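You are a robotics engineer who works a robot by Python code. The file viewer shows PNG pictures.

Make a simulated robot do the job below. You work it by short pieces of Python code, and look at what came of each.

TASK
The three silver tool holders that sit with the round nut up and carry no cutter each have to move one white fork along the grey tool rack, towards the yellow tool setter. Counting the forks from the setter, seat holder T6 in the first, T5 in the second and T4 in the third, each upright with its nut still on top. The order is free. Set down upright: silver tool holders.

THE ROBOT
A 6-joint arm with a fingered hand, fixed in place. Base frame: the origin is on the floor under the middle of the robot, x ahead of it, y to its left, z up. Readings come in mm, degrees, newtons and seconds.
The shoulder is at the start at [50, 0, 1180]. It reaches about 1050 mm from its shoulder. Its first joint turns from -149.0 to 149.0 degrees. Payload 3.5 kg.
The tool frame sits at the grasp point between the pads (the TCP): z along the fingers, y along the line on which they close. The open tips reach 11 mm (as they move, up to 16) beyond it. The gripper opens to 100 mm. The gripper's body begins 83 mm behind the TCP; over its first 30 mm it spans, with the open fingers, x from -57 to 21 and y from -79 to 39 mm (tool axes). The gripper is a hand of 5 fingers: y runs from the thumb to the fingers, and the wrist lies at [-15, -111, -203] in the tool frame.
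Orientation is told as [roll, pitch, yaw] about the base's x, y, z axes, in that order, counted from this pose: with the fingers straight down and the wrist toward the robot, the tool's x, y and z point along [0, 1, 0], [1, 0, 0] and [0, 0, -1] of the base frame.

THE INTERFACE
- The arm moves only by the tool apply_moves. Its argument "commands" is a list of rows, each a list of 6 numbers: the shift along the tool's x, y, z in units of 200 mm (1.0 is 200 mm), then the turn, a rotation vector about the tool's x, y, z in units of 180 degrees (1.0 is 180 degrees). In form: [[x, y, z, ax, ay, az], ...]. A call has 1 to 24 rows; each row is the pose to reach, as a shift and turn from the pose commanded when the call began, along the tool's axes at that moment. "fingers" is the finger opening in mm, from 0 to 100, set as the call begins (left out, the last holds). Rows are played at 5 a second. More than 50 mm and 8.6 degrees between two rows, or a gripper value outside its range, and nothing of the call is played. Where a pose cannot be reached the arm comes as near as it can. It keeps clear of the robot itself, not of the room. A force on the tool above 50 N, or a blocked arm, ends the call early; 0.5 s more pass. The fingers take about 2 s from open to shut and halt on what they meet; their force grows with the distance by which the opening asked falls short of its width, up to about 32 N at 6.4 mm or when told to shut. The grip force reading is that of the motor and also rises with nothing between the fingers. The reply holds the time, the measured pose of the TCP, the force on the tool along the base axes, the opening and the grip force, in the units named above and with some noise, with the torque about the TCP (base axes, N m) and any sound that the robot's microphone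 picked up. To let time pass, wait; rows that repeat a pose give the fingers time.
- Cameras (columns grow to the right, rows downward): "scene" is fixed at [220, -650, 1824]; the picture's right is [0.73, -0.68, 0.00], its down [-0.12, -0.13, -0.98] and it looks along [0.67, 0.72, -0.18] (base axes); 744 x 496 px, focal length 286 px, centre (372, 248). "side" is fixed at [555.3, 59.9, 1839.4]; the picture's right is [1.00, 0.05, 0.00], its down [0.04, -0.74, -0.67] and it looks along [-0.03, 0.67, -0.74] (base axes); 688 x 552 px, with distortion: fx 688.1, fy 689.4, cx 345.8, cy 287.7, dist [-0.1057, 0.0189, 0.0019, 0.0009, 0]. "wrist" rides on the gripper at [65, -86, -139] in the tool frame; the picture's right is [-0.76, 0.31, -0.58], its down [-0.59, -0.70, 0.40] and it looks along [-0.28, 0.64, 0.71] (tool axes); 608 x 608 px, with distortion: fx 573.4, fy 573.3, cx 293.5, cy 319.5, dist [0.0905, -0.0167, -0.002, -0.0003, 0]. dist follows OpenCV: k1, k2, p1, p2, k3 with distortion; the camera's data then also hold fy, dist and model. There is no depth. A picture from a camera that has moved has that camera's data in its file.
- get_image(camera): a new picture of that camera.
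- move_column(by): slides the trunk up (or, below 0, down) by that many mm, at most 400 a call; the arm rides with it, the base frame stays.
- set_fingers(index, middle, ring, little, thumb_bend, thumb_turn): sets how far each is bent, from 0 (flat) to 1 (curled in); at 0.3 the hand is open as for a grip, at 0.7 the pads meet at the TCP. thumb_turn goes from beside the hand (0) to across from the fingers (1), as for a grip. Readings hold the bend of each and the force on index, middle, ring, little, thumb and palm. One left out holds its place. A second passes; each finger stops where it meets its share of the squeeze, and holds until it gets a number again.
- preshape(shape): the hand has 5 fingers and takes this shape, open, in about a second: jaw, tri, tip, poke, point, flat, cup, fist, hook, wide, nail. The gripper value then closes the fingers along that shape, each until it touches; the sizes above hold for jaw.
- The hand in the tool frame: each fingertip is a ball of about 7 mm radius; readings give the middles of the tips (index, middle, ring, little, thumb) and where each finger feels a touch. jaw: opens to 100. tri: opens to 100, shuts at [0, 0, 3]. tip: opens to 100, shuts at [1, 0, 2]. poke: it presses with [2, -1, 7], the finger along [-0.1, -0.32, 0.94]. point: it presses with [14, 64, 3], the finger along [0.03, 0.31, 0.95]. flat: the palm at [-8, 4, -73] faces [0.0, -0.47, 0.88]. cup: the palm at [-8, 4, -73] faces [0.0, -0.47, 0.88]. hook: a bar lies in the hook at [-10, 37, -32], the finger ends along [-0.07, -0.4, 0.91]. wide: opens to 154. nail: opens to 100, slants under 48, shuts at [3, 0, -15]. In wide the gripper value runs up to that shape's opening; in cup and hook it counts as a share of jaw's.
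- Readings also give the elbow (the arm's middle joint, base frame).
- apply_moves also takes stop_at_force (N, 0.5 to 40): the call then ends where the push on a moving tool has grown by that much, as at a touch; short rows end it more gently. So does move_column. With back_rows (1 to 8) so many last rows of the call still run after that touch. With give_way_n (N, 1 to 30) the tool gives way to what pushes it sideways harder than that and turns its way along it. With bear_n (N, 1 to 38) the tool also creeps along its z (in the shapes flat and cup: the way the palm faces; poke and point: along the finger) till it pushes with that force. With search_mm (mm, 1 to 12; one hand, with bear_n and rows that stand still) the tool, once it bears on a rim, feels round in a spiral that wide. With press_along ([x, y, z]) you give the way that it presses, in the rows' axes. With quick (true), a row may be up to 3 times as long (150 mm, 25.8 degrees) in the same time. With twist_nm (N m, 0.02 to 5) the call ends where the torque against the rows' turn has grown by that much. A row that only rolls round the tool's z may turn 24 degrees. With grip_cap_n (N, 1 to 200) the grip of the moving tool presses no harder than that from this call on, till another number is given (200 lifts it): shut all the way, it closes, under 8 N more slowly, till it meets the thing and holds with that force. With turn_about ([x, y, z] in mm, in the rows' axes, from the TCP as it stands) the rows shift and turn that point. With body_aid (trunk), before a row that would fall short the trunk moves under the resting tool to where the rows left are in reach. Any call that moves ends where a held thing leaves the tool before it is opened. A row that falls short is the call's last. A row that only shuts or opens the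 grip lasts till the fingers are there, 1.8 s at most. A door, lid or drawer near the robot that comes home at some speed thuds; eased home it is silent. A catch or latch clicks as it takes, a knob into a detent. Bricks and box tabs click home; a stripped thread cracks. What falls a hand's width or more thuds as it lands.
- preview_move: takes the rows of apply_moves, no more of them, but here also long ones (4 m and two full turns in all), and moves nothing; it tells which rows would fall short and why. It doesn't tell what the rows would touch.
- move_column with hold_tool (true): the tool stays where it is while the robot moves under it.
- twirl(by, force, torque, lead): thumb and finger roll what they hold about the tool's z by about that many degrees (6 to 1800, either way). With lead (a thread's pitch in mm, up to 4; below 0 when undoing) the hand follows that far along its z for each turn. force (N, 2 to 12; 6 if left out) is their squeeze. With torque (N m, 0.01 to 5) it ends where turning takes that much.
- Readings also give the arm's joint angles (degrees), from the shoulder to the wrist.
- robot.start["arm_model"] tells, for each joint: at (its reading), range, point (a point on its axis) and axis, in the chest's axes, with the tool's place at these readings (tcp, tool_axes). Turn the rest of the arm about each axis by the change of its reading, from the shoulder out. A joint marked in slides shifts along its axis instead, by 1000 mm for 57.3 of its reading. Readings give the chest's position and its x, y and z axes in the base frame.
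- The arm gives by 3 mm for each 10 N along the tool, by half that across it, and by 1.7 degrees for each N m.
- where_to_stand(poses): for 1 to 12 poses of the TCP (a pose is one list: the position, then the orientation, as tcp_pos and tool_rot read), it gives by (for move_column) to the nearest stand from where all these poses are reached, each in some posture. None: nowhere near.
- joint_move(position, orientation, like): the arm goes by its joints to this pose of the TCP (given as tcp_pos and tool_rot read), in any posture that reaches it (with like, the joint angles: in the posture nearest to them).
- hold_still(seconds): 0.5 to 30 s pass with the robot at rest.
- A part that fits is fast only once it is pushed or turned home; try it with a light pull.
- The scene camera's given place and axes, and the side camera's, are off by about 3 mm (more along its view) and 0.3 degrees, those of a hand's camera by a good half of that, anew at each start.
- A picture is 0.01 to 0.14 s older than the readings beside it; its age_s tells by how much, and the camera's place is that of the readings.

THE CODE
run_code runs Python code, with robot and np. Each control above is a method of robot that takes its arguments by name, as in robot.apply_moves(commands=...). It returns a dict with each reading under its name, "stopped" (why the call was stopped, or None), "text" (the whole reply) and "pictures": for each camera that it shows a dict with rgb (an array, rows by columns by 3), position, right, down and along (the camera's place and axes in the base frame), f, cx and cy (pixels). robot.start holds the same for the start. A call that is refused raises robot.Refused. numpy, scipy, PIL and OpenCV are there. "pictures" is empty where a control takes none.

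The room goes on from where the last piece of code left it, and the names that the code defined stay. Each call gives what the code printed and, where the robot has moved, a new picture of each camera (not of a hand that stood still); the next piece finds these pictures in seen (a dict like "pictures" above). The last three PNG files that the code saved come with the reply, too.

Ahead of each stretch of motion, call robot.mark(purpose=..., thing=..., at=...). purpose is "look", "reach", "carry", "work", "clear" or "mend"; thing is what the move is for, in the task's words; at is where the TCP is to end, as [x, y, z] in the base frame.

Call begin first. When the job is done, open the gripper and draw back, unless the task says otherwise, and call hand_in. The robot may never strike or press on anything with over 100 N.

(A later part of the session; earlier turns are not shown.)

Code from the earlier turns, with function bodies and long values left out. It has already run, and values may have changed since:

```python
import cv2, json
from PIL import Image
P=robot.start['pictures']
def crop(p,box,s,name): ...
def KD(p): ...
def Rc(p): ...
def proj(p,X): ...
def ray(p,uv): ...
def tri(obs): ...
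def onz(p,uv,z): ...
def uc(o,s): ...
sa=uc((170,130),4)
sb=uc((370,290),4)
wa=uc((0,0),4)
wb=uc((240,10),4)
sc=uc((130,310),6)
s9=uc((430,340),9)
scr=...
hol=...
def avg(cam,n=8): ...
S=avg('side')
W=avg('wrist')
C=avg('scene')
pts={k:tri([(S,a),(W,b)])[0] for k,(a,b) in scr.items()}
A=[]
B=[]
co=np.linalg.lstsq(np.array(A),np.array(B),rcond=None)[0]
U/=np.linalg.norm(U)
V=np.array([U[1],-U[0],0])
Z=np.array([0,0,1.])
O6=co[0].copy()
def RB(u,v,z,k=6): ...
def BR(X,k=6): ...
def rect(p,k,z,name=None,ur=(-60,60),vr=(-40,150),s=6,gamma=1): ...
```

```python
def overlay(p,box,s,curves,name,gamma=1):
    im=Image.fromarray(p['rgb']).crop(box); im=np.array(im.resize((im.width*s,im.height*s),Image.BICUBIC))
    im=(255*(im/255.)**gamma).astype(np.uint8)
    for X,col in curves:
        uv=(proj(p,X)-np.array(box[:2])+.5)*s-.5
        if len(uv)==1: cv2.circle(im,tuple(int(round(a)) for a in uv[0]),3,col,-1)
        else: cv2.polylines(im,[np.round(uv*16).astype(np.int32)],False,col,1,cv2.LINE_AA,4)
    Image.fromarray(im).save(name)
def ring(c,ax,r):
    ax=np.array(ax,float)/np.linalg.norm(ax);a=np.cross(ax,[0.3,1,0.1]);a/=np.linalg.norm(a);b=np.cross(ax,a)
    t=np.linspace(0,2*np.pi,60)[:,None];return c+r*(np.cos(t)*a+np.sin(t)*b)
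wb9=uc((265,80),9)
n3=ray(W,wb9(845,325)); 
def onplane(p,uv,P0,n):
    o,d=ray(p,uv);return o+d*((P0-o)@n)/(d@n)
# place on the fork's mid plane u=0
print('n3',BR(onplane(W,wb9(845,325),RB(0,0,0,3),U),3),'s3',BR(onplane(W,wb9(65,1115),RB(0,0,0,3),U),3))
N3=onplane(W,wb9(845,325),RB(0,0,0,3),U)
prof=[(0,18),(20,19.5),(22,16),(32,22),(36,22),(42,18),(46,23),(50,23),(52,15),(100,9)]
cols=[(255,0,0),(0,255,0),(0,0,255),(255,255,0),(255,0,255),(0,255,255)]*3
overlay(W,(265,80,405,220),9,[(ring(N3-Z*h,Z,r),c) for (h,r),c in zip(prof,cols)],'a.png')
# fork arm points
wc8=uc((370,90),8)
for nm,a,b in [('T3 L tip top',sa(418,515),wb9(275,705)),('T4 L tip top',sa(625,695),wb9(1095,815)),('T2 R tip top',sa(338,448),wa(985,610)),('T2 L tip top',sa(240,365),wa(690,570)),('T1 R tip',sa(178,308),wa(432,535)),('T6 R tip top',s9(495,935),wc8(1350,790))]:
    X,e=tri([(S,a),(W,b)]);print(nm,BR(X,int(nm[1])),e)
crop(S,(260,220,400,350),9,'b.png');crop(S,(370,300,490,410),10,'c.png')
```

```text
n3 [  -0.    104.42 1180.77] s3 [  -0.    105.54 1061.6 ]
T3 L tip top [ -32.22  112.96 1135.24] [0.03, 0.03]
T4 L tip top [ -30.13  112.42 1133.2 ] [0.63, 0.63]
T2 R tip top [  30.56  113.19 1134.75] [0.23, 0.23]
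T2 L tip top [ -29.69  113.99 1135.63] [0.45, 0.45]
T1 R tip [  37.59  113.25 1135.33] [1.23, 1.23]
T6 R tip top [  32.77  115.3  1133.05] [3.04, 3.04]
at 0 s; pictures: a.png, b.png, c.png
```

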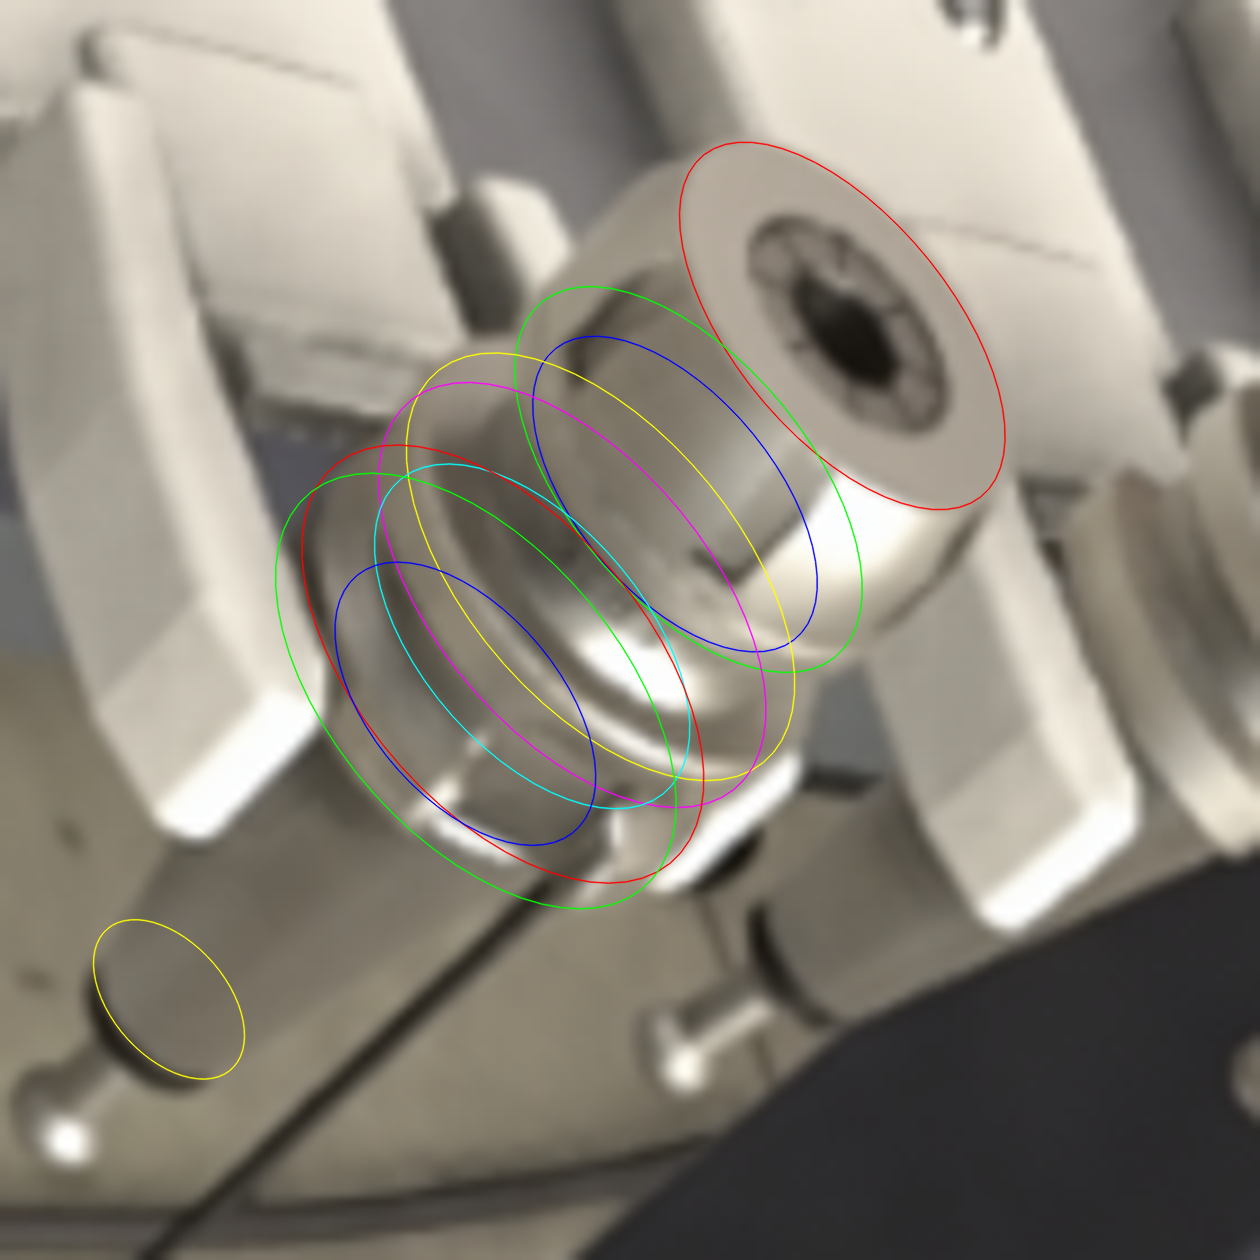

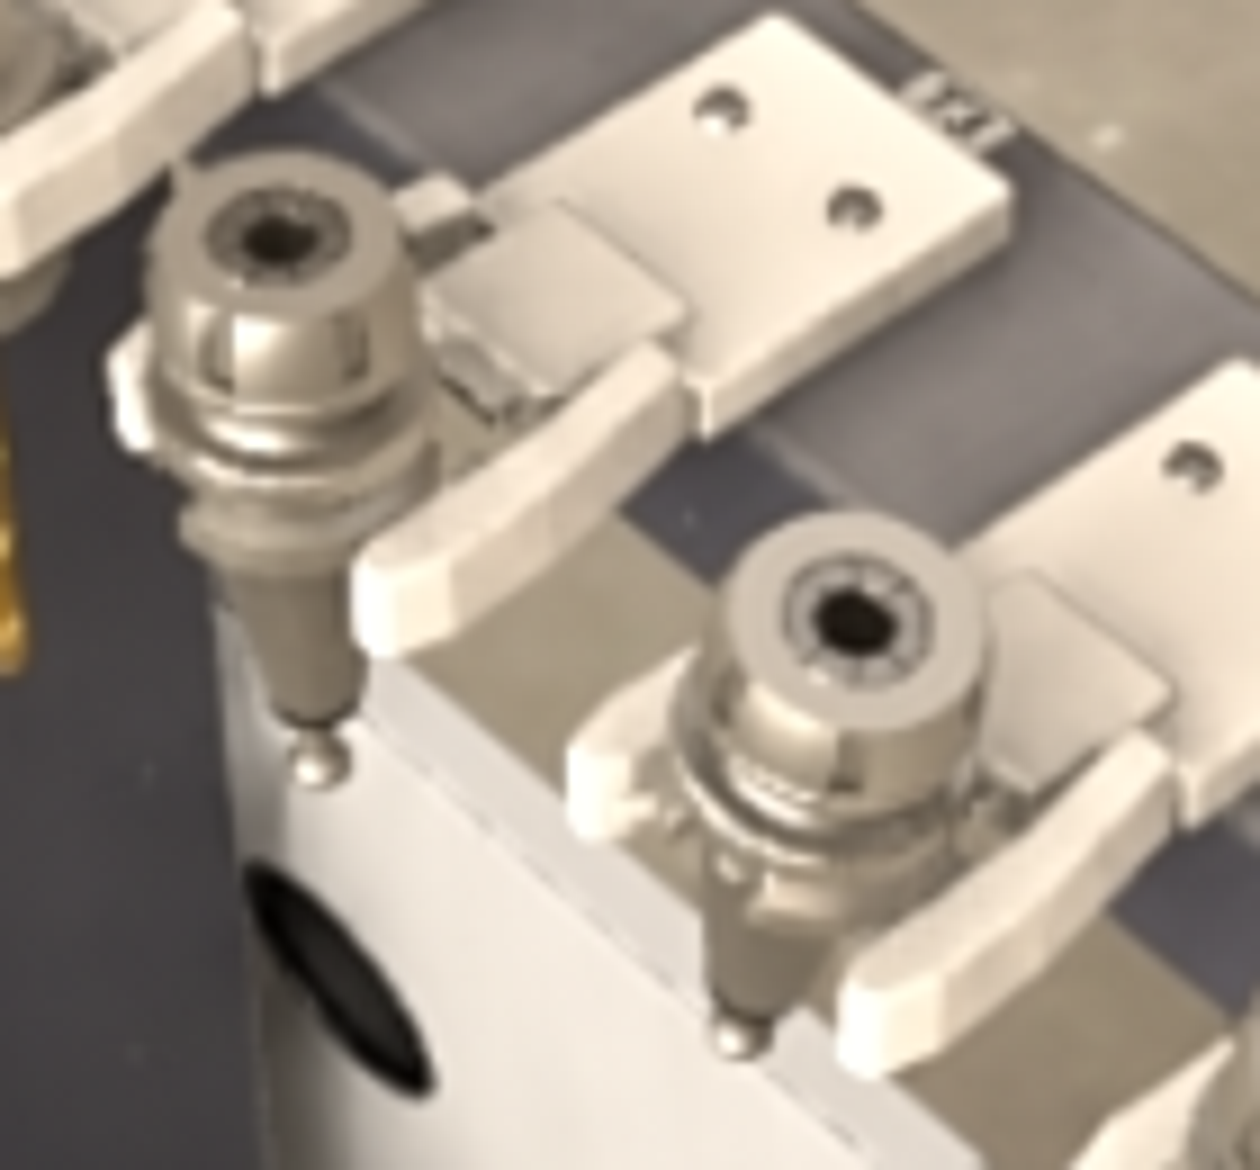

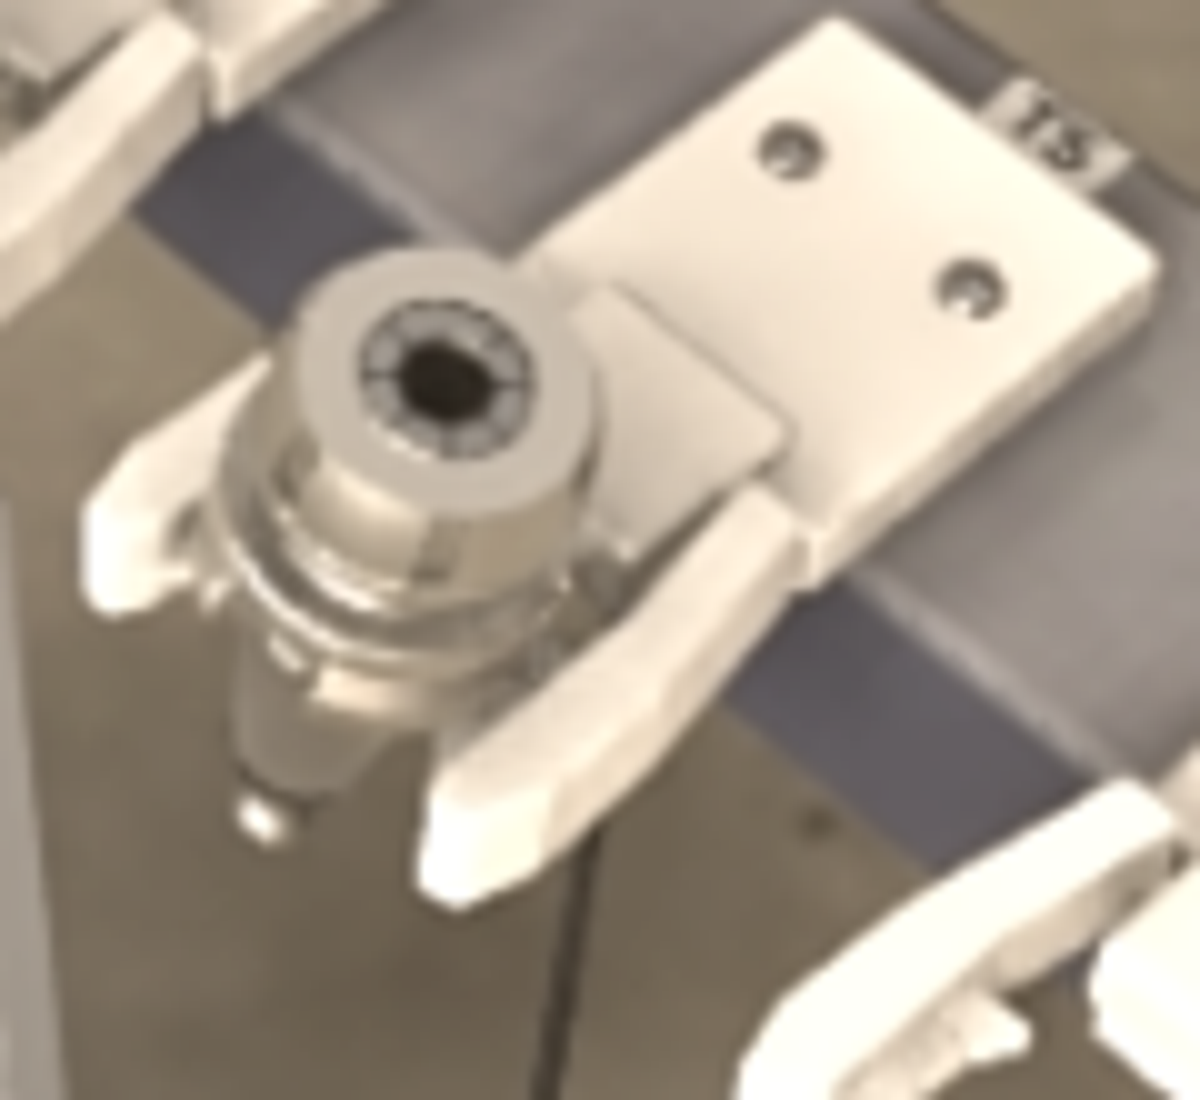

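```python
from scipy.spatial.transform import Rotation as Rot, Slerp
from scipy.optimize import least_squares
R0=np.array([[0,1,0],[1,0,0],[0,0,-1.]]).T
def Rof(rpy): return Rot.from_euler('xyz',rpy,degrees=True).as_matrix()@R0
def rpyof(R): return Rot.from_matrix(R@R0.T).as_euler('xyz',degrees=True)
def rows_of(poses,cur):
    p0,Ra=cur
    return [list(map(float,np.r_[Ra.T@(p-p0)/200,Rot.from_matrix(Ra.T@R).as_rotvec()/np.pi])) for p,R in poses]
r=robot.get_image(camera='side'); print(r['text'])
CMD=(np.array(robot.start['tcp_pos']),Rof(robot.start['tool_rot']))
Rup=np.array([-U,-V,-Z]).T; print(rpyof(Rup),np.linalg.det(Rup))
def tilt(R,axis_up):
    a=np.array(axis_up,float);a/=np.linalg.norm(a); z=-R[:,2]; c=np.cross(z,a)
    return Rot.from_rotvec(c/max(np.linalg.norm(c),1e-9)*np.arcsin(np.linalg.norm(c))).as_matrix()@R
R5=tilt(Rup,U*21+Z*118.6)
poses=[(RB(-60,150,1260,5),Rup),(RB(12,95,1230,5),R5),(RB(0,95,1170,5),R5),(RB(0,95,1260,5),Rup),(RB(0,95,1260,6),Rup),(RB(0,95,1165,6),Rup),(RB(0,95,1230,6),Rup),(RB(0,95,1170,4),R5),(RB(0,105,1170,3),Rup)]
print(robot.preview_move(commands=rows_of(poses,CMD))['text'])
```

```text
taken
[ 0.    0.   45.27] 1.0
every row is in reach
fingertips at the last pose, as now bent (base frame): [[483.0, 767.0, 1170.0], [497.0, 757.0, 1166.0], [509.0, 745.0, 1170.0], [517.0, 732.0, 1191.0], [408.0, 683.0, 1167.0]]
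at 0 s; pictures: scene, wrist, side
```

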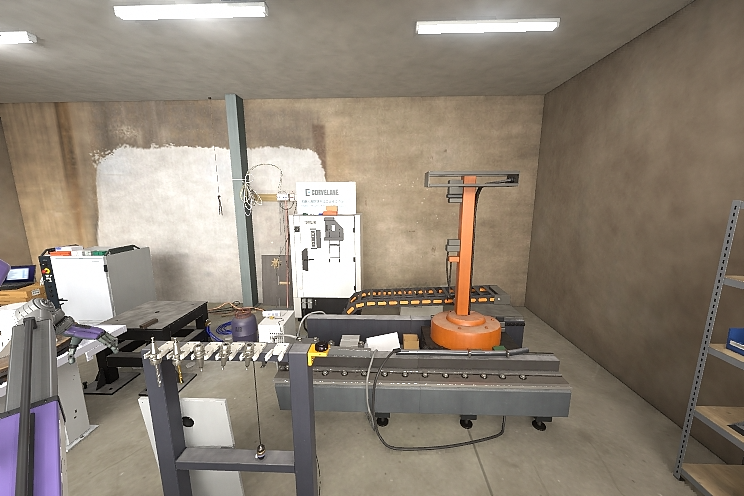

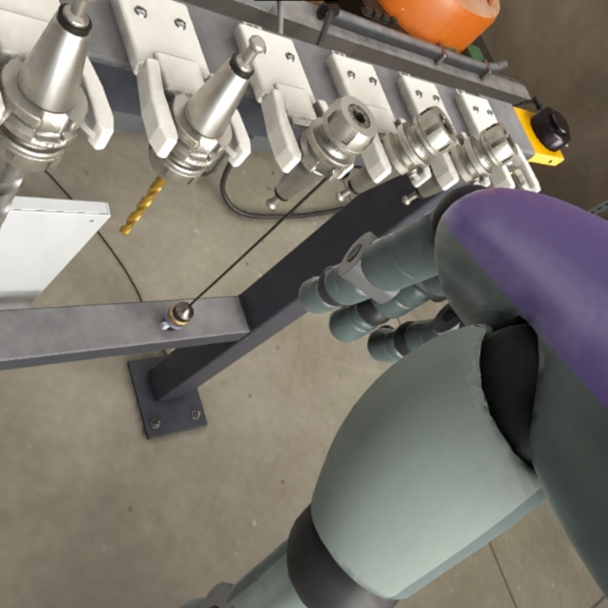

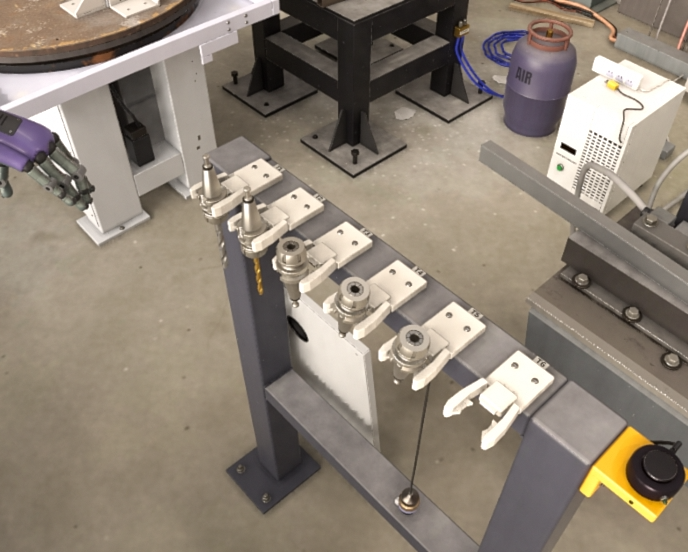

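```python
Rt=Rof(robot.start['tool_rot']);pt=np.array(robot.start['tcp_pos'])
Wt={k:Rt.T@W[k] for k in('right','down','along')};Wt['position']=Rt.T@(W['position']-pt);print(Wt)
def wcam(p,R):
    q=dict(W)
    for k in('right','down','along'): q[k]=R@Wt[k]
    q['position']=p+R@Wt['position'];return q
print('start in rack frame',BR(pt,5))
ims=[]
for p,R in [(RB(-170,170,1255,5),Rot.from_euler('z',-12,degrees=True).as_matrix()@Rup),(RB(-80,140,1250,5),Rup),(RB(-30,110,1240,5),R5),(RB(10,95,1215,5),R5)]:
    q=wcam(p,R);im=W['rgb'].copy()
    for X,c in [(ring(RB(2,95,1181,5),Z,19),(255,0,0)),(ring(RB(-5,95,1132,5),Z,22),(255,0,0)),(ring(RB(0,95,1130,6),Z,30),(0,255,0)),(ring(RB(0,95,1130,4),Z,30),(0,0,255)),(ring(RB(0,0,1128,5),Z,16),(255,255,0))]:
        cv2.polylines(im,[proj(q,X).astype(np.int32)],False,c,2)
    ims.append(im)
Image.fromarray(np.vstack([np.hstack(ims[:2]),np.hstack(ims[2:])])).save('a.png')
```

```text
{'right': array([-0.76,  0.31, -0.58]), 'down': array([-0.59, -0.7 ,  0.4 ]), 'along': array([-0.28,  0.64,  0.71]), 'position': array([  64.12,  -86.4 , -137.52])}
start in rack frame [-451.23  323.28 1265.7 ]
at 0 s; pictures: a.png
```

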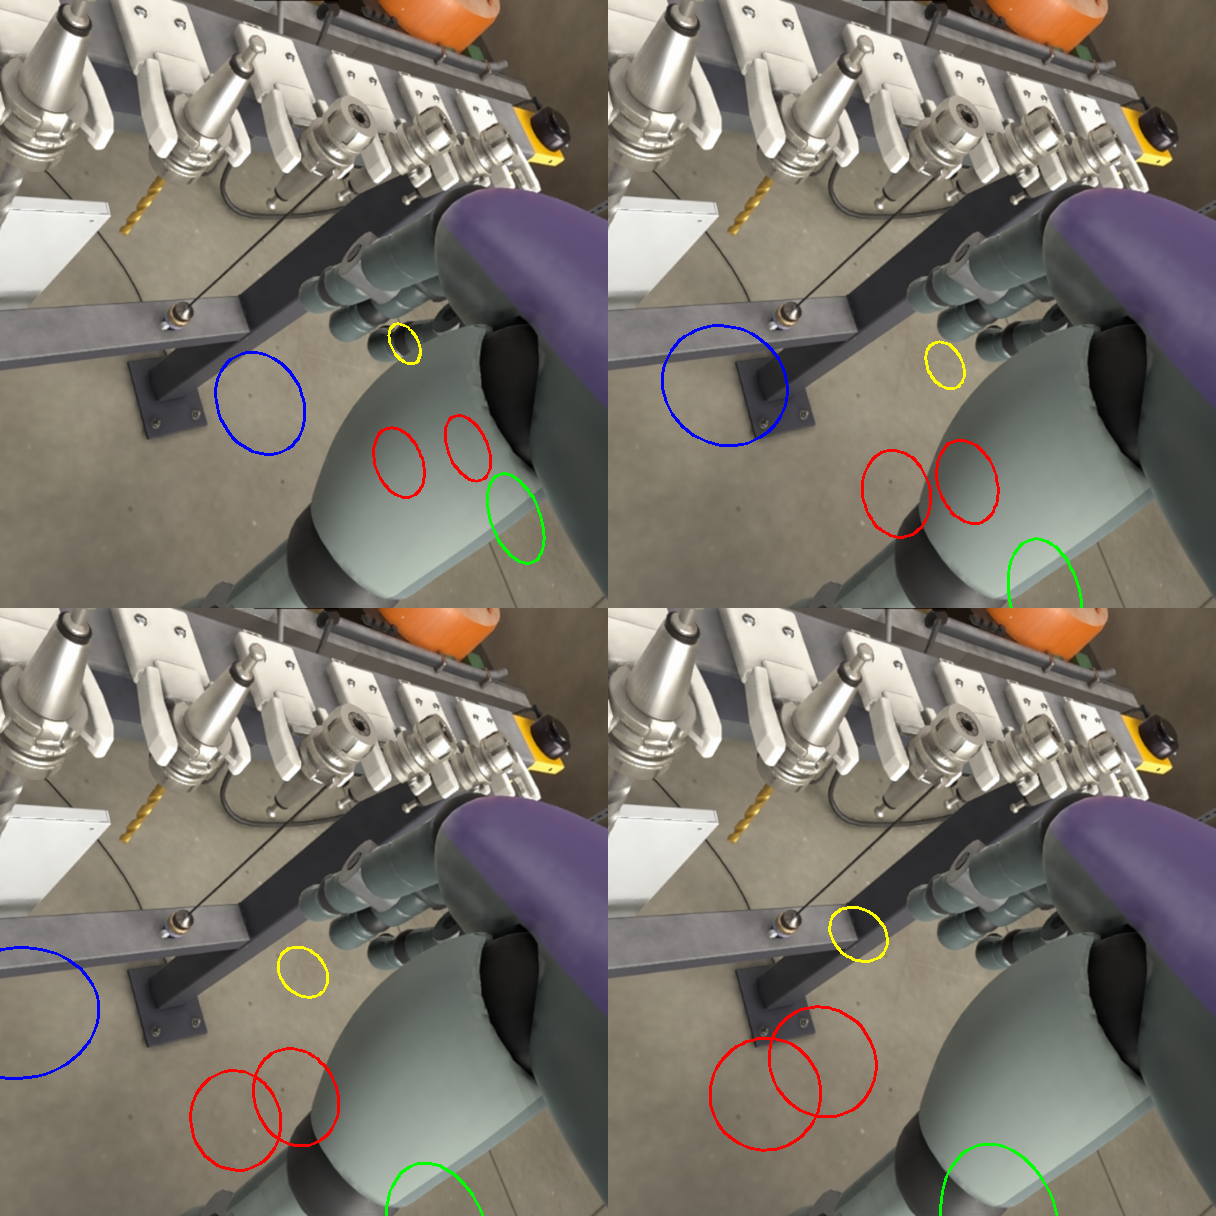

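```python
from scipy.interpolate import PchipInterpolator, CubicSpline
def path(wps,step=35,astep=6,n=None,start=None):
    ps=[start or CMD]+list(wps)
    d=[max(np.linalg.norm(b[0]-a[0])/step,np.degrees(Rot.from_matrix(a[1].T@b[1]).magnitude())/astep,1e-3) for a,b in zip(ps,ps[1:])]
    s=np.r_[0,np.cumsum(d)]
    X=np.array([BR(p) for p,_ in ps]); rv=np.array([Rot.from_matrix(ps[0][1].T@R).as_rotvec() for _,R in ps])
    f=PchipInterpolator(s,np.hstack([X,rv]))
    n=n or int(np.ceil(s[-1]*1.25))+1
    t=np.arange(1,n+1)/n; e=0.45*t+0.55*(3*t**2-2*t**3)
    return [(RB(*y[:3]),ps[0][1]@Rot.from_rotvec(y[3:]).as_matrix()) for y in f(e*s[-1])]
LOG=[]
def show(r,k=5):
    print('t',r['t'],'stopped',r['stopped'],'| rack',BR(r['tcp_pos'],k),'cmd',BR(CMD[0],k),'rot',r['tool_rot'],'cmdrot',rpyof(CMD[1]))
    print(' F(u,v,z)',np.array([U,V,Z])@r['contact_force'],'M',np.array([U,V,Z])@r['moment'],'w',r['grip_width'],'ff',r['finger_force'],r['finger forces'])
    print(' tips',r['fingertips'])
    extra=[l for l in r['text'].split('\n') if l.split(':')[0] not in('t','tcp_pos','tool_rot','contact_force','moment','grip_width','finger_force','shape','bend','finger forces','fingertips','elbow','chest position','chest axes')]
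    print(' ',extra)
def play(poses,k=5,**kw):
    global CMD,last
    r=robot.apply_moves(commands=rows_of(poses,CMD),**kw); last=r; LOG.append(r)
    CMD=poses[-1] if not r['stopped'] else (np.array(r['tcp_pos']),Rof(r['tool_rot']))
    show(r,k); return r
tgt=RB(-45,140,1238,5)
robot.mark(purpose='reach',thing='silver tool holder T6',at=[float(x) for x in tgt])
r=robot.preshape(shape='tri'); show(r)
pp=path([(tgt,Rup)]); print(len(pp))
r=play(pp,fingers=70)
```

```text
t 0.9 stopped None | rack [-450.95  323.42 1265.8 ] cmd [-451.23  323.28 1265.7 ] rot [-0.2, -0.1, 0.0] cmdrot [-0.2  0.   0. ]
 F(u,v,z) [-0.07 -0.64 -0.3 ] M [0.01 0.01 0.  ] w 99.8 ff 0.0 [0.0, 0.0, 0.0, 0.0, 0.1, 0.0]
 tips [[8.9, 54.6, -0.2], [-9.1, 56.8, 4.3], [-23.8, -15.1, -34.7], [-34.9, -14.4, -42.6], [-0.6, -58.0, 2.4]]
  ['joint angles: [-92.4, 112.1, 0.0, 16.7, -39.5, -108.8, 78.1]', 'trunk travel left (down, up): [-675.0, 35.0]']
17
t 5.5 stopped None | rack [ -43.76  139.11 1237.4 ] cmd [ -45.  140. 1238.] rot [0.3, 0.1, 45.4] cmdrot [ 0.    0.   45.27]
 F(u,v,z) [ 0.14 -0.14  0.7 ] M [ 0.02  0.01 -0.01] w 69.1 ff 0.1 [0.0, 0.0, 0.0, 0.0, 0.0, 0.0]
 tips [[9.3, 41.8, 4.2], [-8.9, 41.7, 4.2], [-23.8, -15.1, -40.8], [-33.4, -16.1, -49.0], [-0.2, -42.3, 3.1]]
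  ['joint angles: [-48.2, 112.0, 0.0, 12.5, -1.4, -74.9, 2.8]', "joints allow a turn about the tool's z of: [90.0, -60.0]", 'trunk travel left (down, up): [-675.0, 35.0]']
at 5 s; pictures: scene, wrist, side
```

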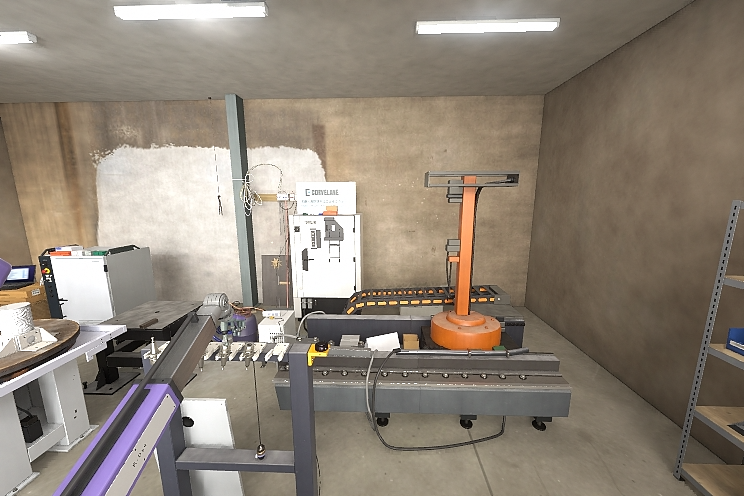

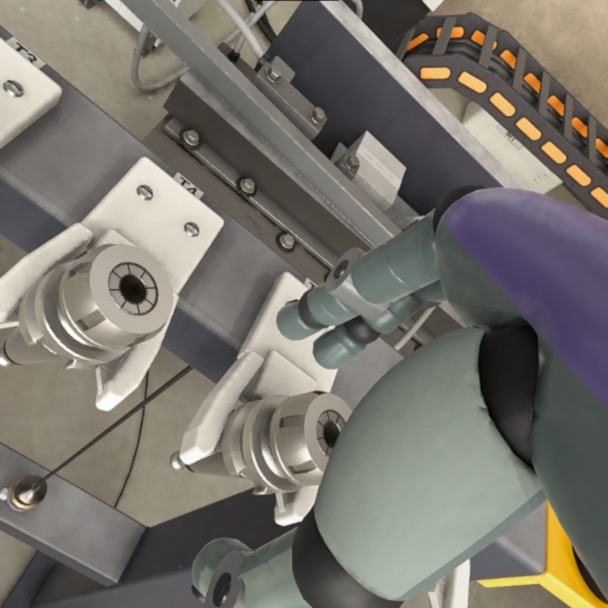

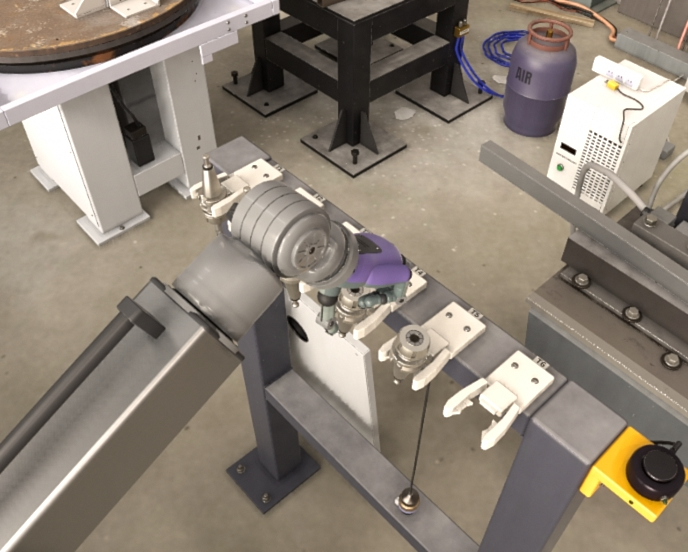

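```python
W1=avg('wrist',6); print({k:W1[k] for k in('position','right','down','along')})
crop(W1,(0,140,240,420),5,'a.png');crop(W1,(160,320,360,540),6,'b.png')
```

```text
{'position': array([ 442.2,  562.6, 1376.2]), 'right': array([ 0.76, -0.31,  0.57]), 'down': array([-0.07, -0.91, -0.4 ]), 'along': array([ 0.65,  0.26, -0.71])}
at 5 s; pictures: a.png, b.png
```

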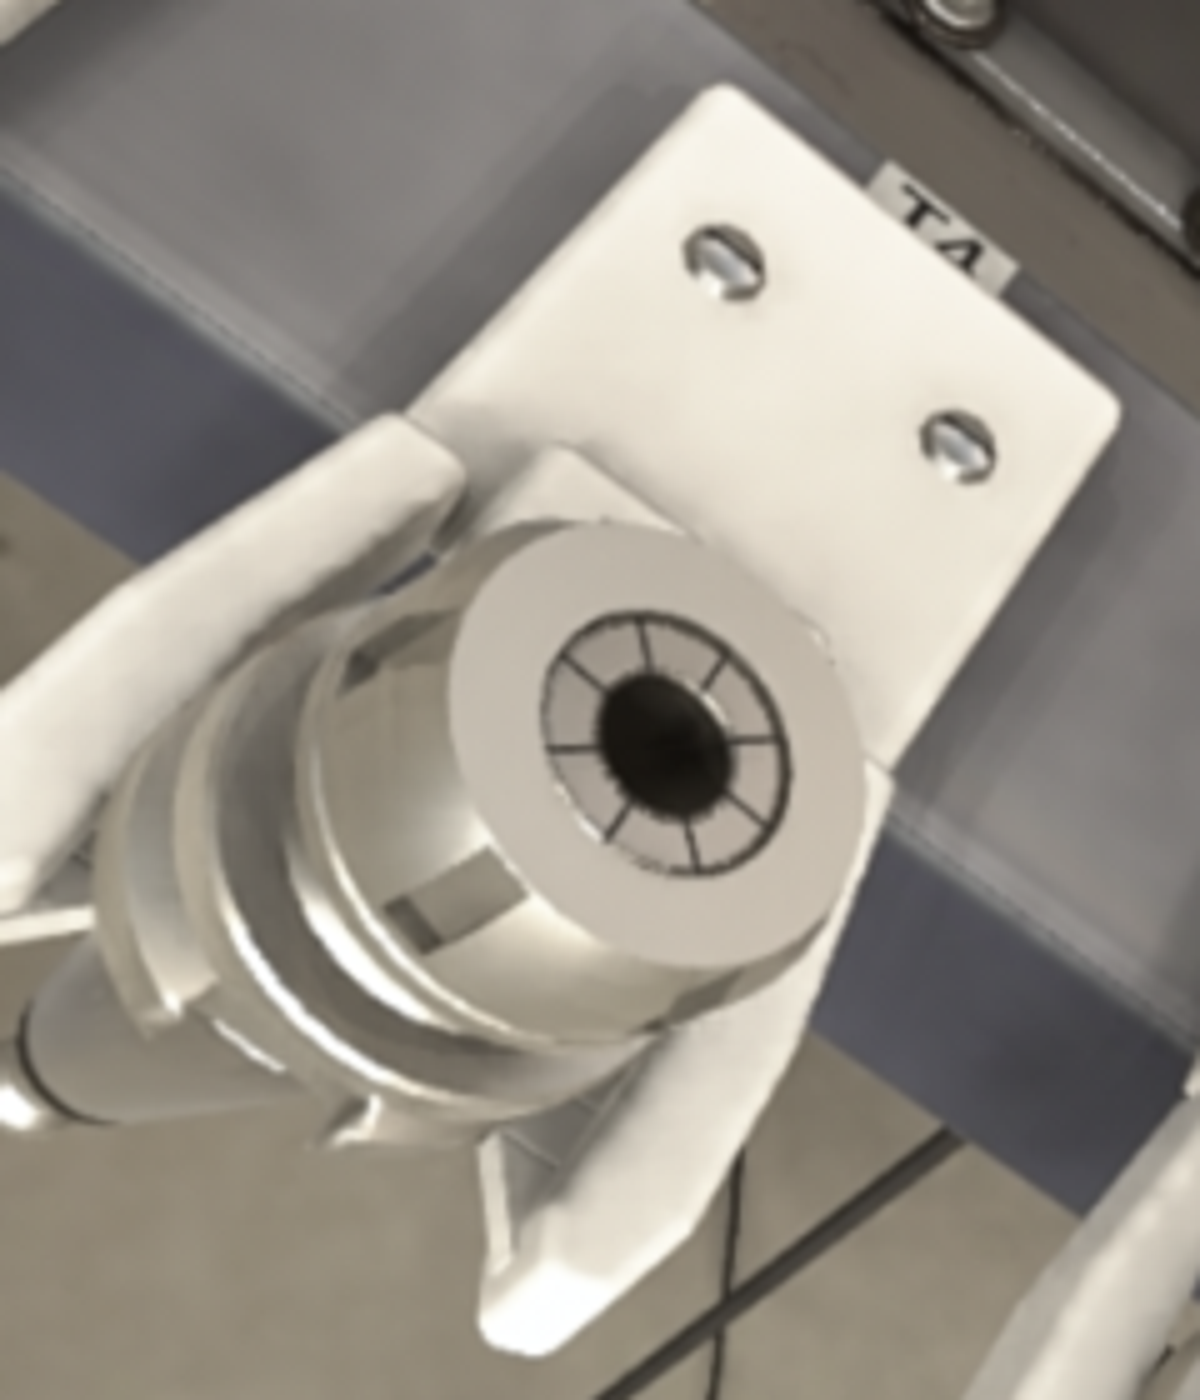

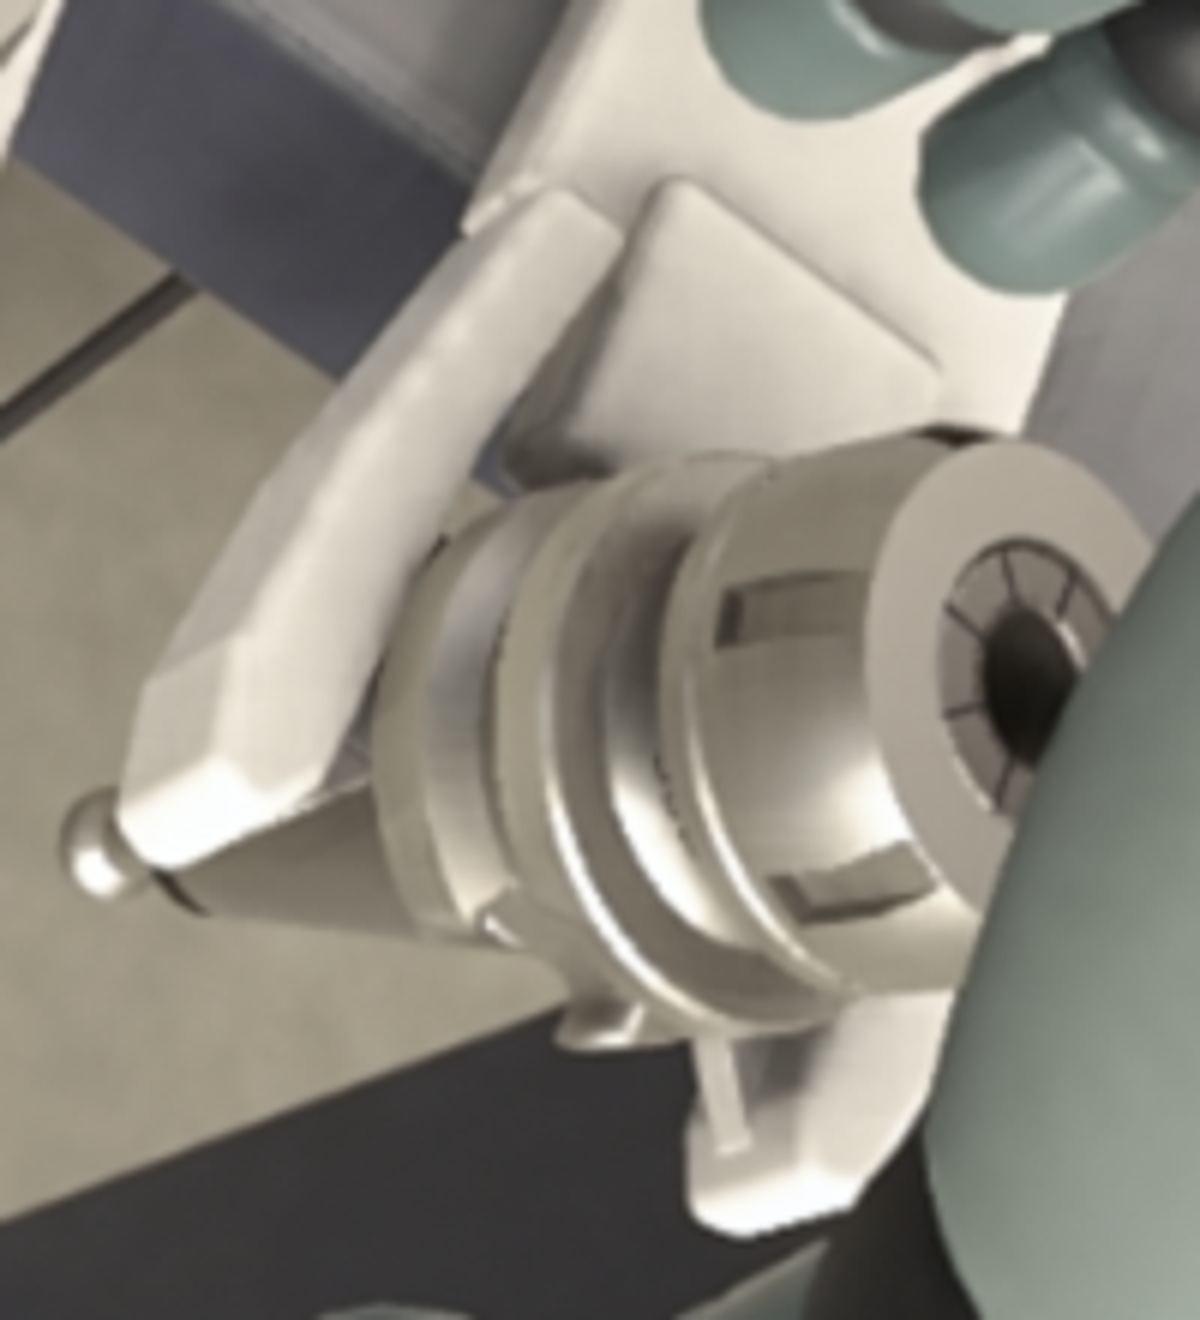

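```python
w1a=uc((0,140),5);w1b=uc((160,320),6);sb9=uc((260,220),9);sc10=uc((370,300),10)
def darkc(p,uv,rad=6):
    # centre of a round dark-rimmed mark on a white plate
    s=6;x,y=uv;g=cv2.getRectSubPix(p['rgb'].astype(np.float32).mean(2),(2*rad+1,2*rad+1),(x,y))
    return g
views={'W0':W,'W1':W1,'S':S}
OBS=[]
for k,(a,b) in scr.items(): OBS+= [('S',k,a),('W0',k,b)]
OBS+=[('S','1a',sa(338,148)),('S','1b',sa(385,183)),('S','3a',sb9(721,108)),('W1','4a',w1a(724,263)),('W1','4b',w1a(958,447)),
('W1','n4',w1a(666,745)),('W1','n5',w1b(1034,685)),('W1','s5',w1b(108,842)),
('S','n3',sb9(280,237)),('S','n4',sb9(857,621)),('S','n5',sc10(446,379)),('W0','n3',wb9(848,325)),('W0','n4',wc8(608,272)),('W0','n5',wc8(1112,385)),
('S','s3',sb9(319,760)),('W0','s3',wb9(62,1112)),('W0','s4',wb9(682,1055)),('S','s4',sb9(742,1032)),('W0','s5',wc8(293,880)),('S','s5',sc10(265,812))]
def adjcam(p,dp,dr):
    q=dict(p);M=Rc(p);q['position']=np.array(p['position'])+M.T@dp
    M2=Rot.from_rotvec(np.radians(dr)).as_matrix()@M;q['right'],q['down'],q['along']=M2;return q
def bundle(verbose=True):
    global CAL,PT,rackp
    free=sorted({k for _,k,_ in OBS if not k[0].isdigit()});wv=[v for v in views if v[0]=='W']
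    def unpack(x):
        cams={'S':adjcam(views['S'],x[0:3],x[3:6])}
        for i,v in enumerate(wv):
            j=18+6*i;cams[v]=adjcam(views[v],x[6:9]+x[j:j+3],x[9:12]+x[j+3:j+6])
        o=x[12:15];ang=x[15];pitch=x[16];sep=x[17];u=np.array([np.cos(ang),np.sin(ang),0])
        j=18+6*len(wv);pts={k:x[j+3*i:j+3*i+3] for i,k in enumerate(free)}
        for k in range(1,7):
            for c,sg in(('a',-.5),('b',.5)): pts[f'{k}{c}']=o+u*(pitch*(k-6)+sg*sep)
        return cams,pts
    def res(x):
        cams,pts=unpack(x)
        r=[(proj(cams[v],pts[k])[0]-uv)/(0.35 if k[0].isdigit() else 0.5) for v,k,uv in OBS]
        r+=[x[0:3]/[3,3,5],x[3:6]/.3,x[6:9]/[1.7,1.7,2.5],x[9:12]/.17]
        for i in range(len(wv)): j=18+6*i;r+=[x[j:j+3]/.4,x[j+3:j+6]/.1]
        return np.concatenate(r)
    x0=np.r_[np.zeros(12),756,568.4,1127.5,np.arctan2(U[1],U[0]),110,32,np.zeros(6*len(wv)),np.concatenate([tri([(views[v],uv) for v,kk,uv in OBS if kk==k])[0] for k in free])]
    so=least_squares(res,x0,x_scale='jac');x=so.x;CAL=x[:12];cams,PT=unpack(x);rackp=x[12:18]
    cov=np.linalg.inv(so.jac.T@so.jac)
    print('cal',CAL,'rack',x[12:15],np.degrees(x[15]),x[16:18],'sd',np.sqrt(np.diag(cov))[12:15],'cost',so.cost,len(so.fun))
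    if verbose:
        for v,k,uv in OBS:
            e=proj(cams[v],PT[k])[0]-uv
            if np.abs(e).max()>.6: print(v,k,e)
    return cams
cams=bundle()
def setrack():
    global O6,U,V,Rup
    O6=np.r_[rackp[:2],0];U=np.array([np.cos(rackp[3]),np.sin(rackp[3]),0]);V=np.array([U[1],-U[0],0]);Rup=np.array([-U,-V,-Z]).T
setrack()
for k in '345':
    n,s=PT['n'+k],PT['s'+k];a=(n-s)/np.linalg.norm(n-s);print(k,BR(n,int(k)),BR(s,int(k)),np.linalg.norm(n-s),np.degrees(np.arcsin([a@U,a@V])))
```

```text
cal [ 4.74  2.97  4.45 -0.43  0.23 -0.06 -1.92 -0.43 -5.94  0.01  0.2  -0.09] rack [ 755.28  572.07 1127.35] -45.09397237310762 [109.94  32.13] sd [1.77 1.71 2.26] cost 72.9033256572097 100
S 2a [0.79 0.65]
S 2b [0.74 0.74]
W0 4a [-0.66 -0.16]
S 5a [0.83 0.62]
W0 5a [1.01 0.35]
S 5b [0.86 0.43]
W0 5b [0.96 0.35]
S 6a [-0.79 -0.43]
S 6b [-0.71 -0.49]
S 1a [-1.07 -0.96]
S 1b [-1.19 -0.9 ]
S 3a [0.85 0.52]
S n4 [-0.65 -0.23]
3 [   1.65  106.17 1180.22] [   0.7   106.77 1059.46] 120.75786835249883 [ 0.45 -0.28]
4 [   8.57   95.76 1182.07] [ -16.94   95.73 1063.07] 121.70852741919006 [12.1   0.01]
5 [   6.06   96.35 1182.44] [ -18.71   93.3  1063.24] 121.78636276132286 [11.74  1.43]
at 5 s; pictures: none, as the robot has not moved
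```

```python
def bundle(verbose=True):
    global CAL,PT,rackp,FU
    free=sorted({k for _,k,_ in OBS if not k[0].isdigit()});wv=[v for v in views if v[0]=='W']
    def unpack(x):
        cams={'S':adjcam(views['S'],x[0:3],x[3:6])}
        for i,v in enumerate(wv):
            j=22+6*i;cams[v]=adjcam(views[v],x[6:9]+x[j:j+3],x[9:12]+x[j+3:j+6])
        o=x[12:15];ang=x[15];sep=x[16];fu=np.r_[x[17:22],0];u=np.array([np.cos(ang),np.sin(ang),0])
        j=22+6*len(wv);pts={k:x[j+3*i:j+3*i+3] for i,k in enumerate(free)}
        for k in range(1,7):
            for c,sg in(('a',-.5),('b',.5)): pts[f'{k}{c}']=o+u*(110*(k-6)+fu[k-1]+sg*sep)
        return cams,pts
    def res(x):
        cams,pts=unpack(x)
        r=[(proj(cams[v],pts[k])[0]-uv)/(0.3 if k[0].isdigit() else 0.5) for v,k,uv in OBS]
        r+=[x[0:3]/[3,3,5],x[3:6]/.3,x[6:9]/[1.7,1.7,2.5],x[9:12]/.17]
        for i in range(len(wv)): j=22+6*i;r+=[x[j:j+3]/.4,x[j+3:j+6]/.1]
        return np.concatenate(r)
    x0=np.r_[np.zeros(12),756,568.4,1127.5,np.arctan2(U[1],U[0]),32,np.zeros(5),np.zeros(6*len(wv)),np.concatenate([tri([(views[v],uv) for v,kk,uv in OBS if kk==k])[0] for k in free])]
    so=least_squares(res,x0,x_scale='jac');x=so.x;CAL=x[:12];cams,PT=unpack(x);rackp=x[12:17];FU=dict(zip(range(1,7),np.r_[x[17:22],0]))
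    cov=np.linalg.inv(so.jac.T@so.jac)
    print('cal',CAL,'rack',x[12:15],np.degrees(x[15]),x[16:22],'sd',np.sqrt(np.diag(cov))[12:15],'cost',so.cost,len(so.fun))
    if verbose:
        for v,k,uv in OBS:
            e=proj(cams[v],PT[k])[0]-uv
            if np.abs(e).max()>.5: print(v,k,e)
    return cams
FU={k:0 for k in range(1,7)}
def RB(u,v,z,k=6): return O6+U*(u+110*(k-6)+FU[k])+V*v+Z*z
def BR(X,k=6): d=np.array(X)-O6; return np.array([d@U-110*(k-6)-FU[k],d@V,d[2]])
cams=bundle();setrack()
AX={}
for k in '345':
    n,s=PT['n'+k],PT['s'+k];a=(n-s)/np.linalg.norm(n-s);AX[k]=a;print(k,BR(n,int(k)),BR(s,int(k)),np.linalg.norm(n-s),np.degrees(np.arcsin([a@U,a@V])))
prof=[(0.7,18),(17,20),(20,20),(22,16),(30.5,21.5),(35,21.5),(43.5,21.5),(48,21.5),(101,9)]
overlay(cams['W1'],(160,320,360,540),6,[(ring(PT['n5']-AX['5']*h,AX['5'],r),c) for (h,r),c in zip(prof,cols)],'b.png')
overlay(cams['W1'],(0,140,240,420),5,[(ring(PT['n4']-AX['4']*h,AX['4'],r),c) for (h,r),c in zip(prof,cols)],'a.png')
rect(cams['S'],6,1127,'c.png',gamma=2.5);
```

```text
cal [ 1.25 -0.82  2.3  -0.08 -0.1   0.16 -1.32  0.55 -3.06 -0.01  0.15  0.05] rack [ 759.36  571.25 1125.57] -44.76597749028132 [32.13  4.47 -1.87 -1.88 -0.75 -2.82] sd [1.89 1.71 2.3 ] cost 9.110238728513771 100
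S s5 [ 0.41 -0.63]
3 [   1.33  106.09 1178.43] [   1.24  106.37 1056.99] 121.43859645029401 [ 0.04 -0.13]
4 [   7.61   95.84 1180.46] [ -17.55   95.67 1060.94] 122.1445377656055 [11.89  0.08]
5 [   6.83   96.99 1181.19] [ -17.19   93.47 1061.38] 122.24114749179992 [11.33  1.65]
at 5 s; pictures: b.png, a.png, c.png
```

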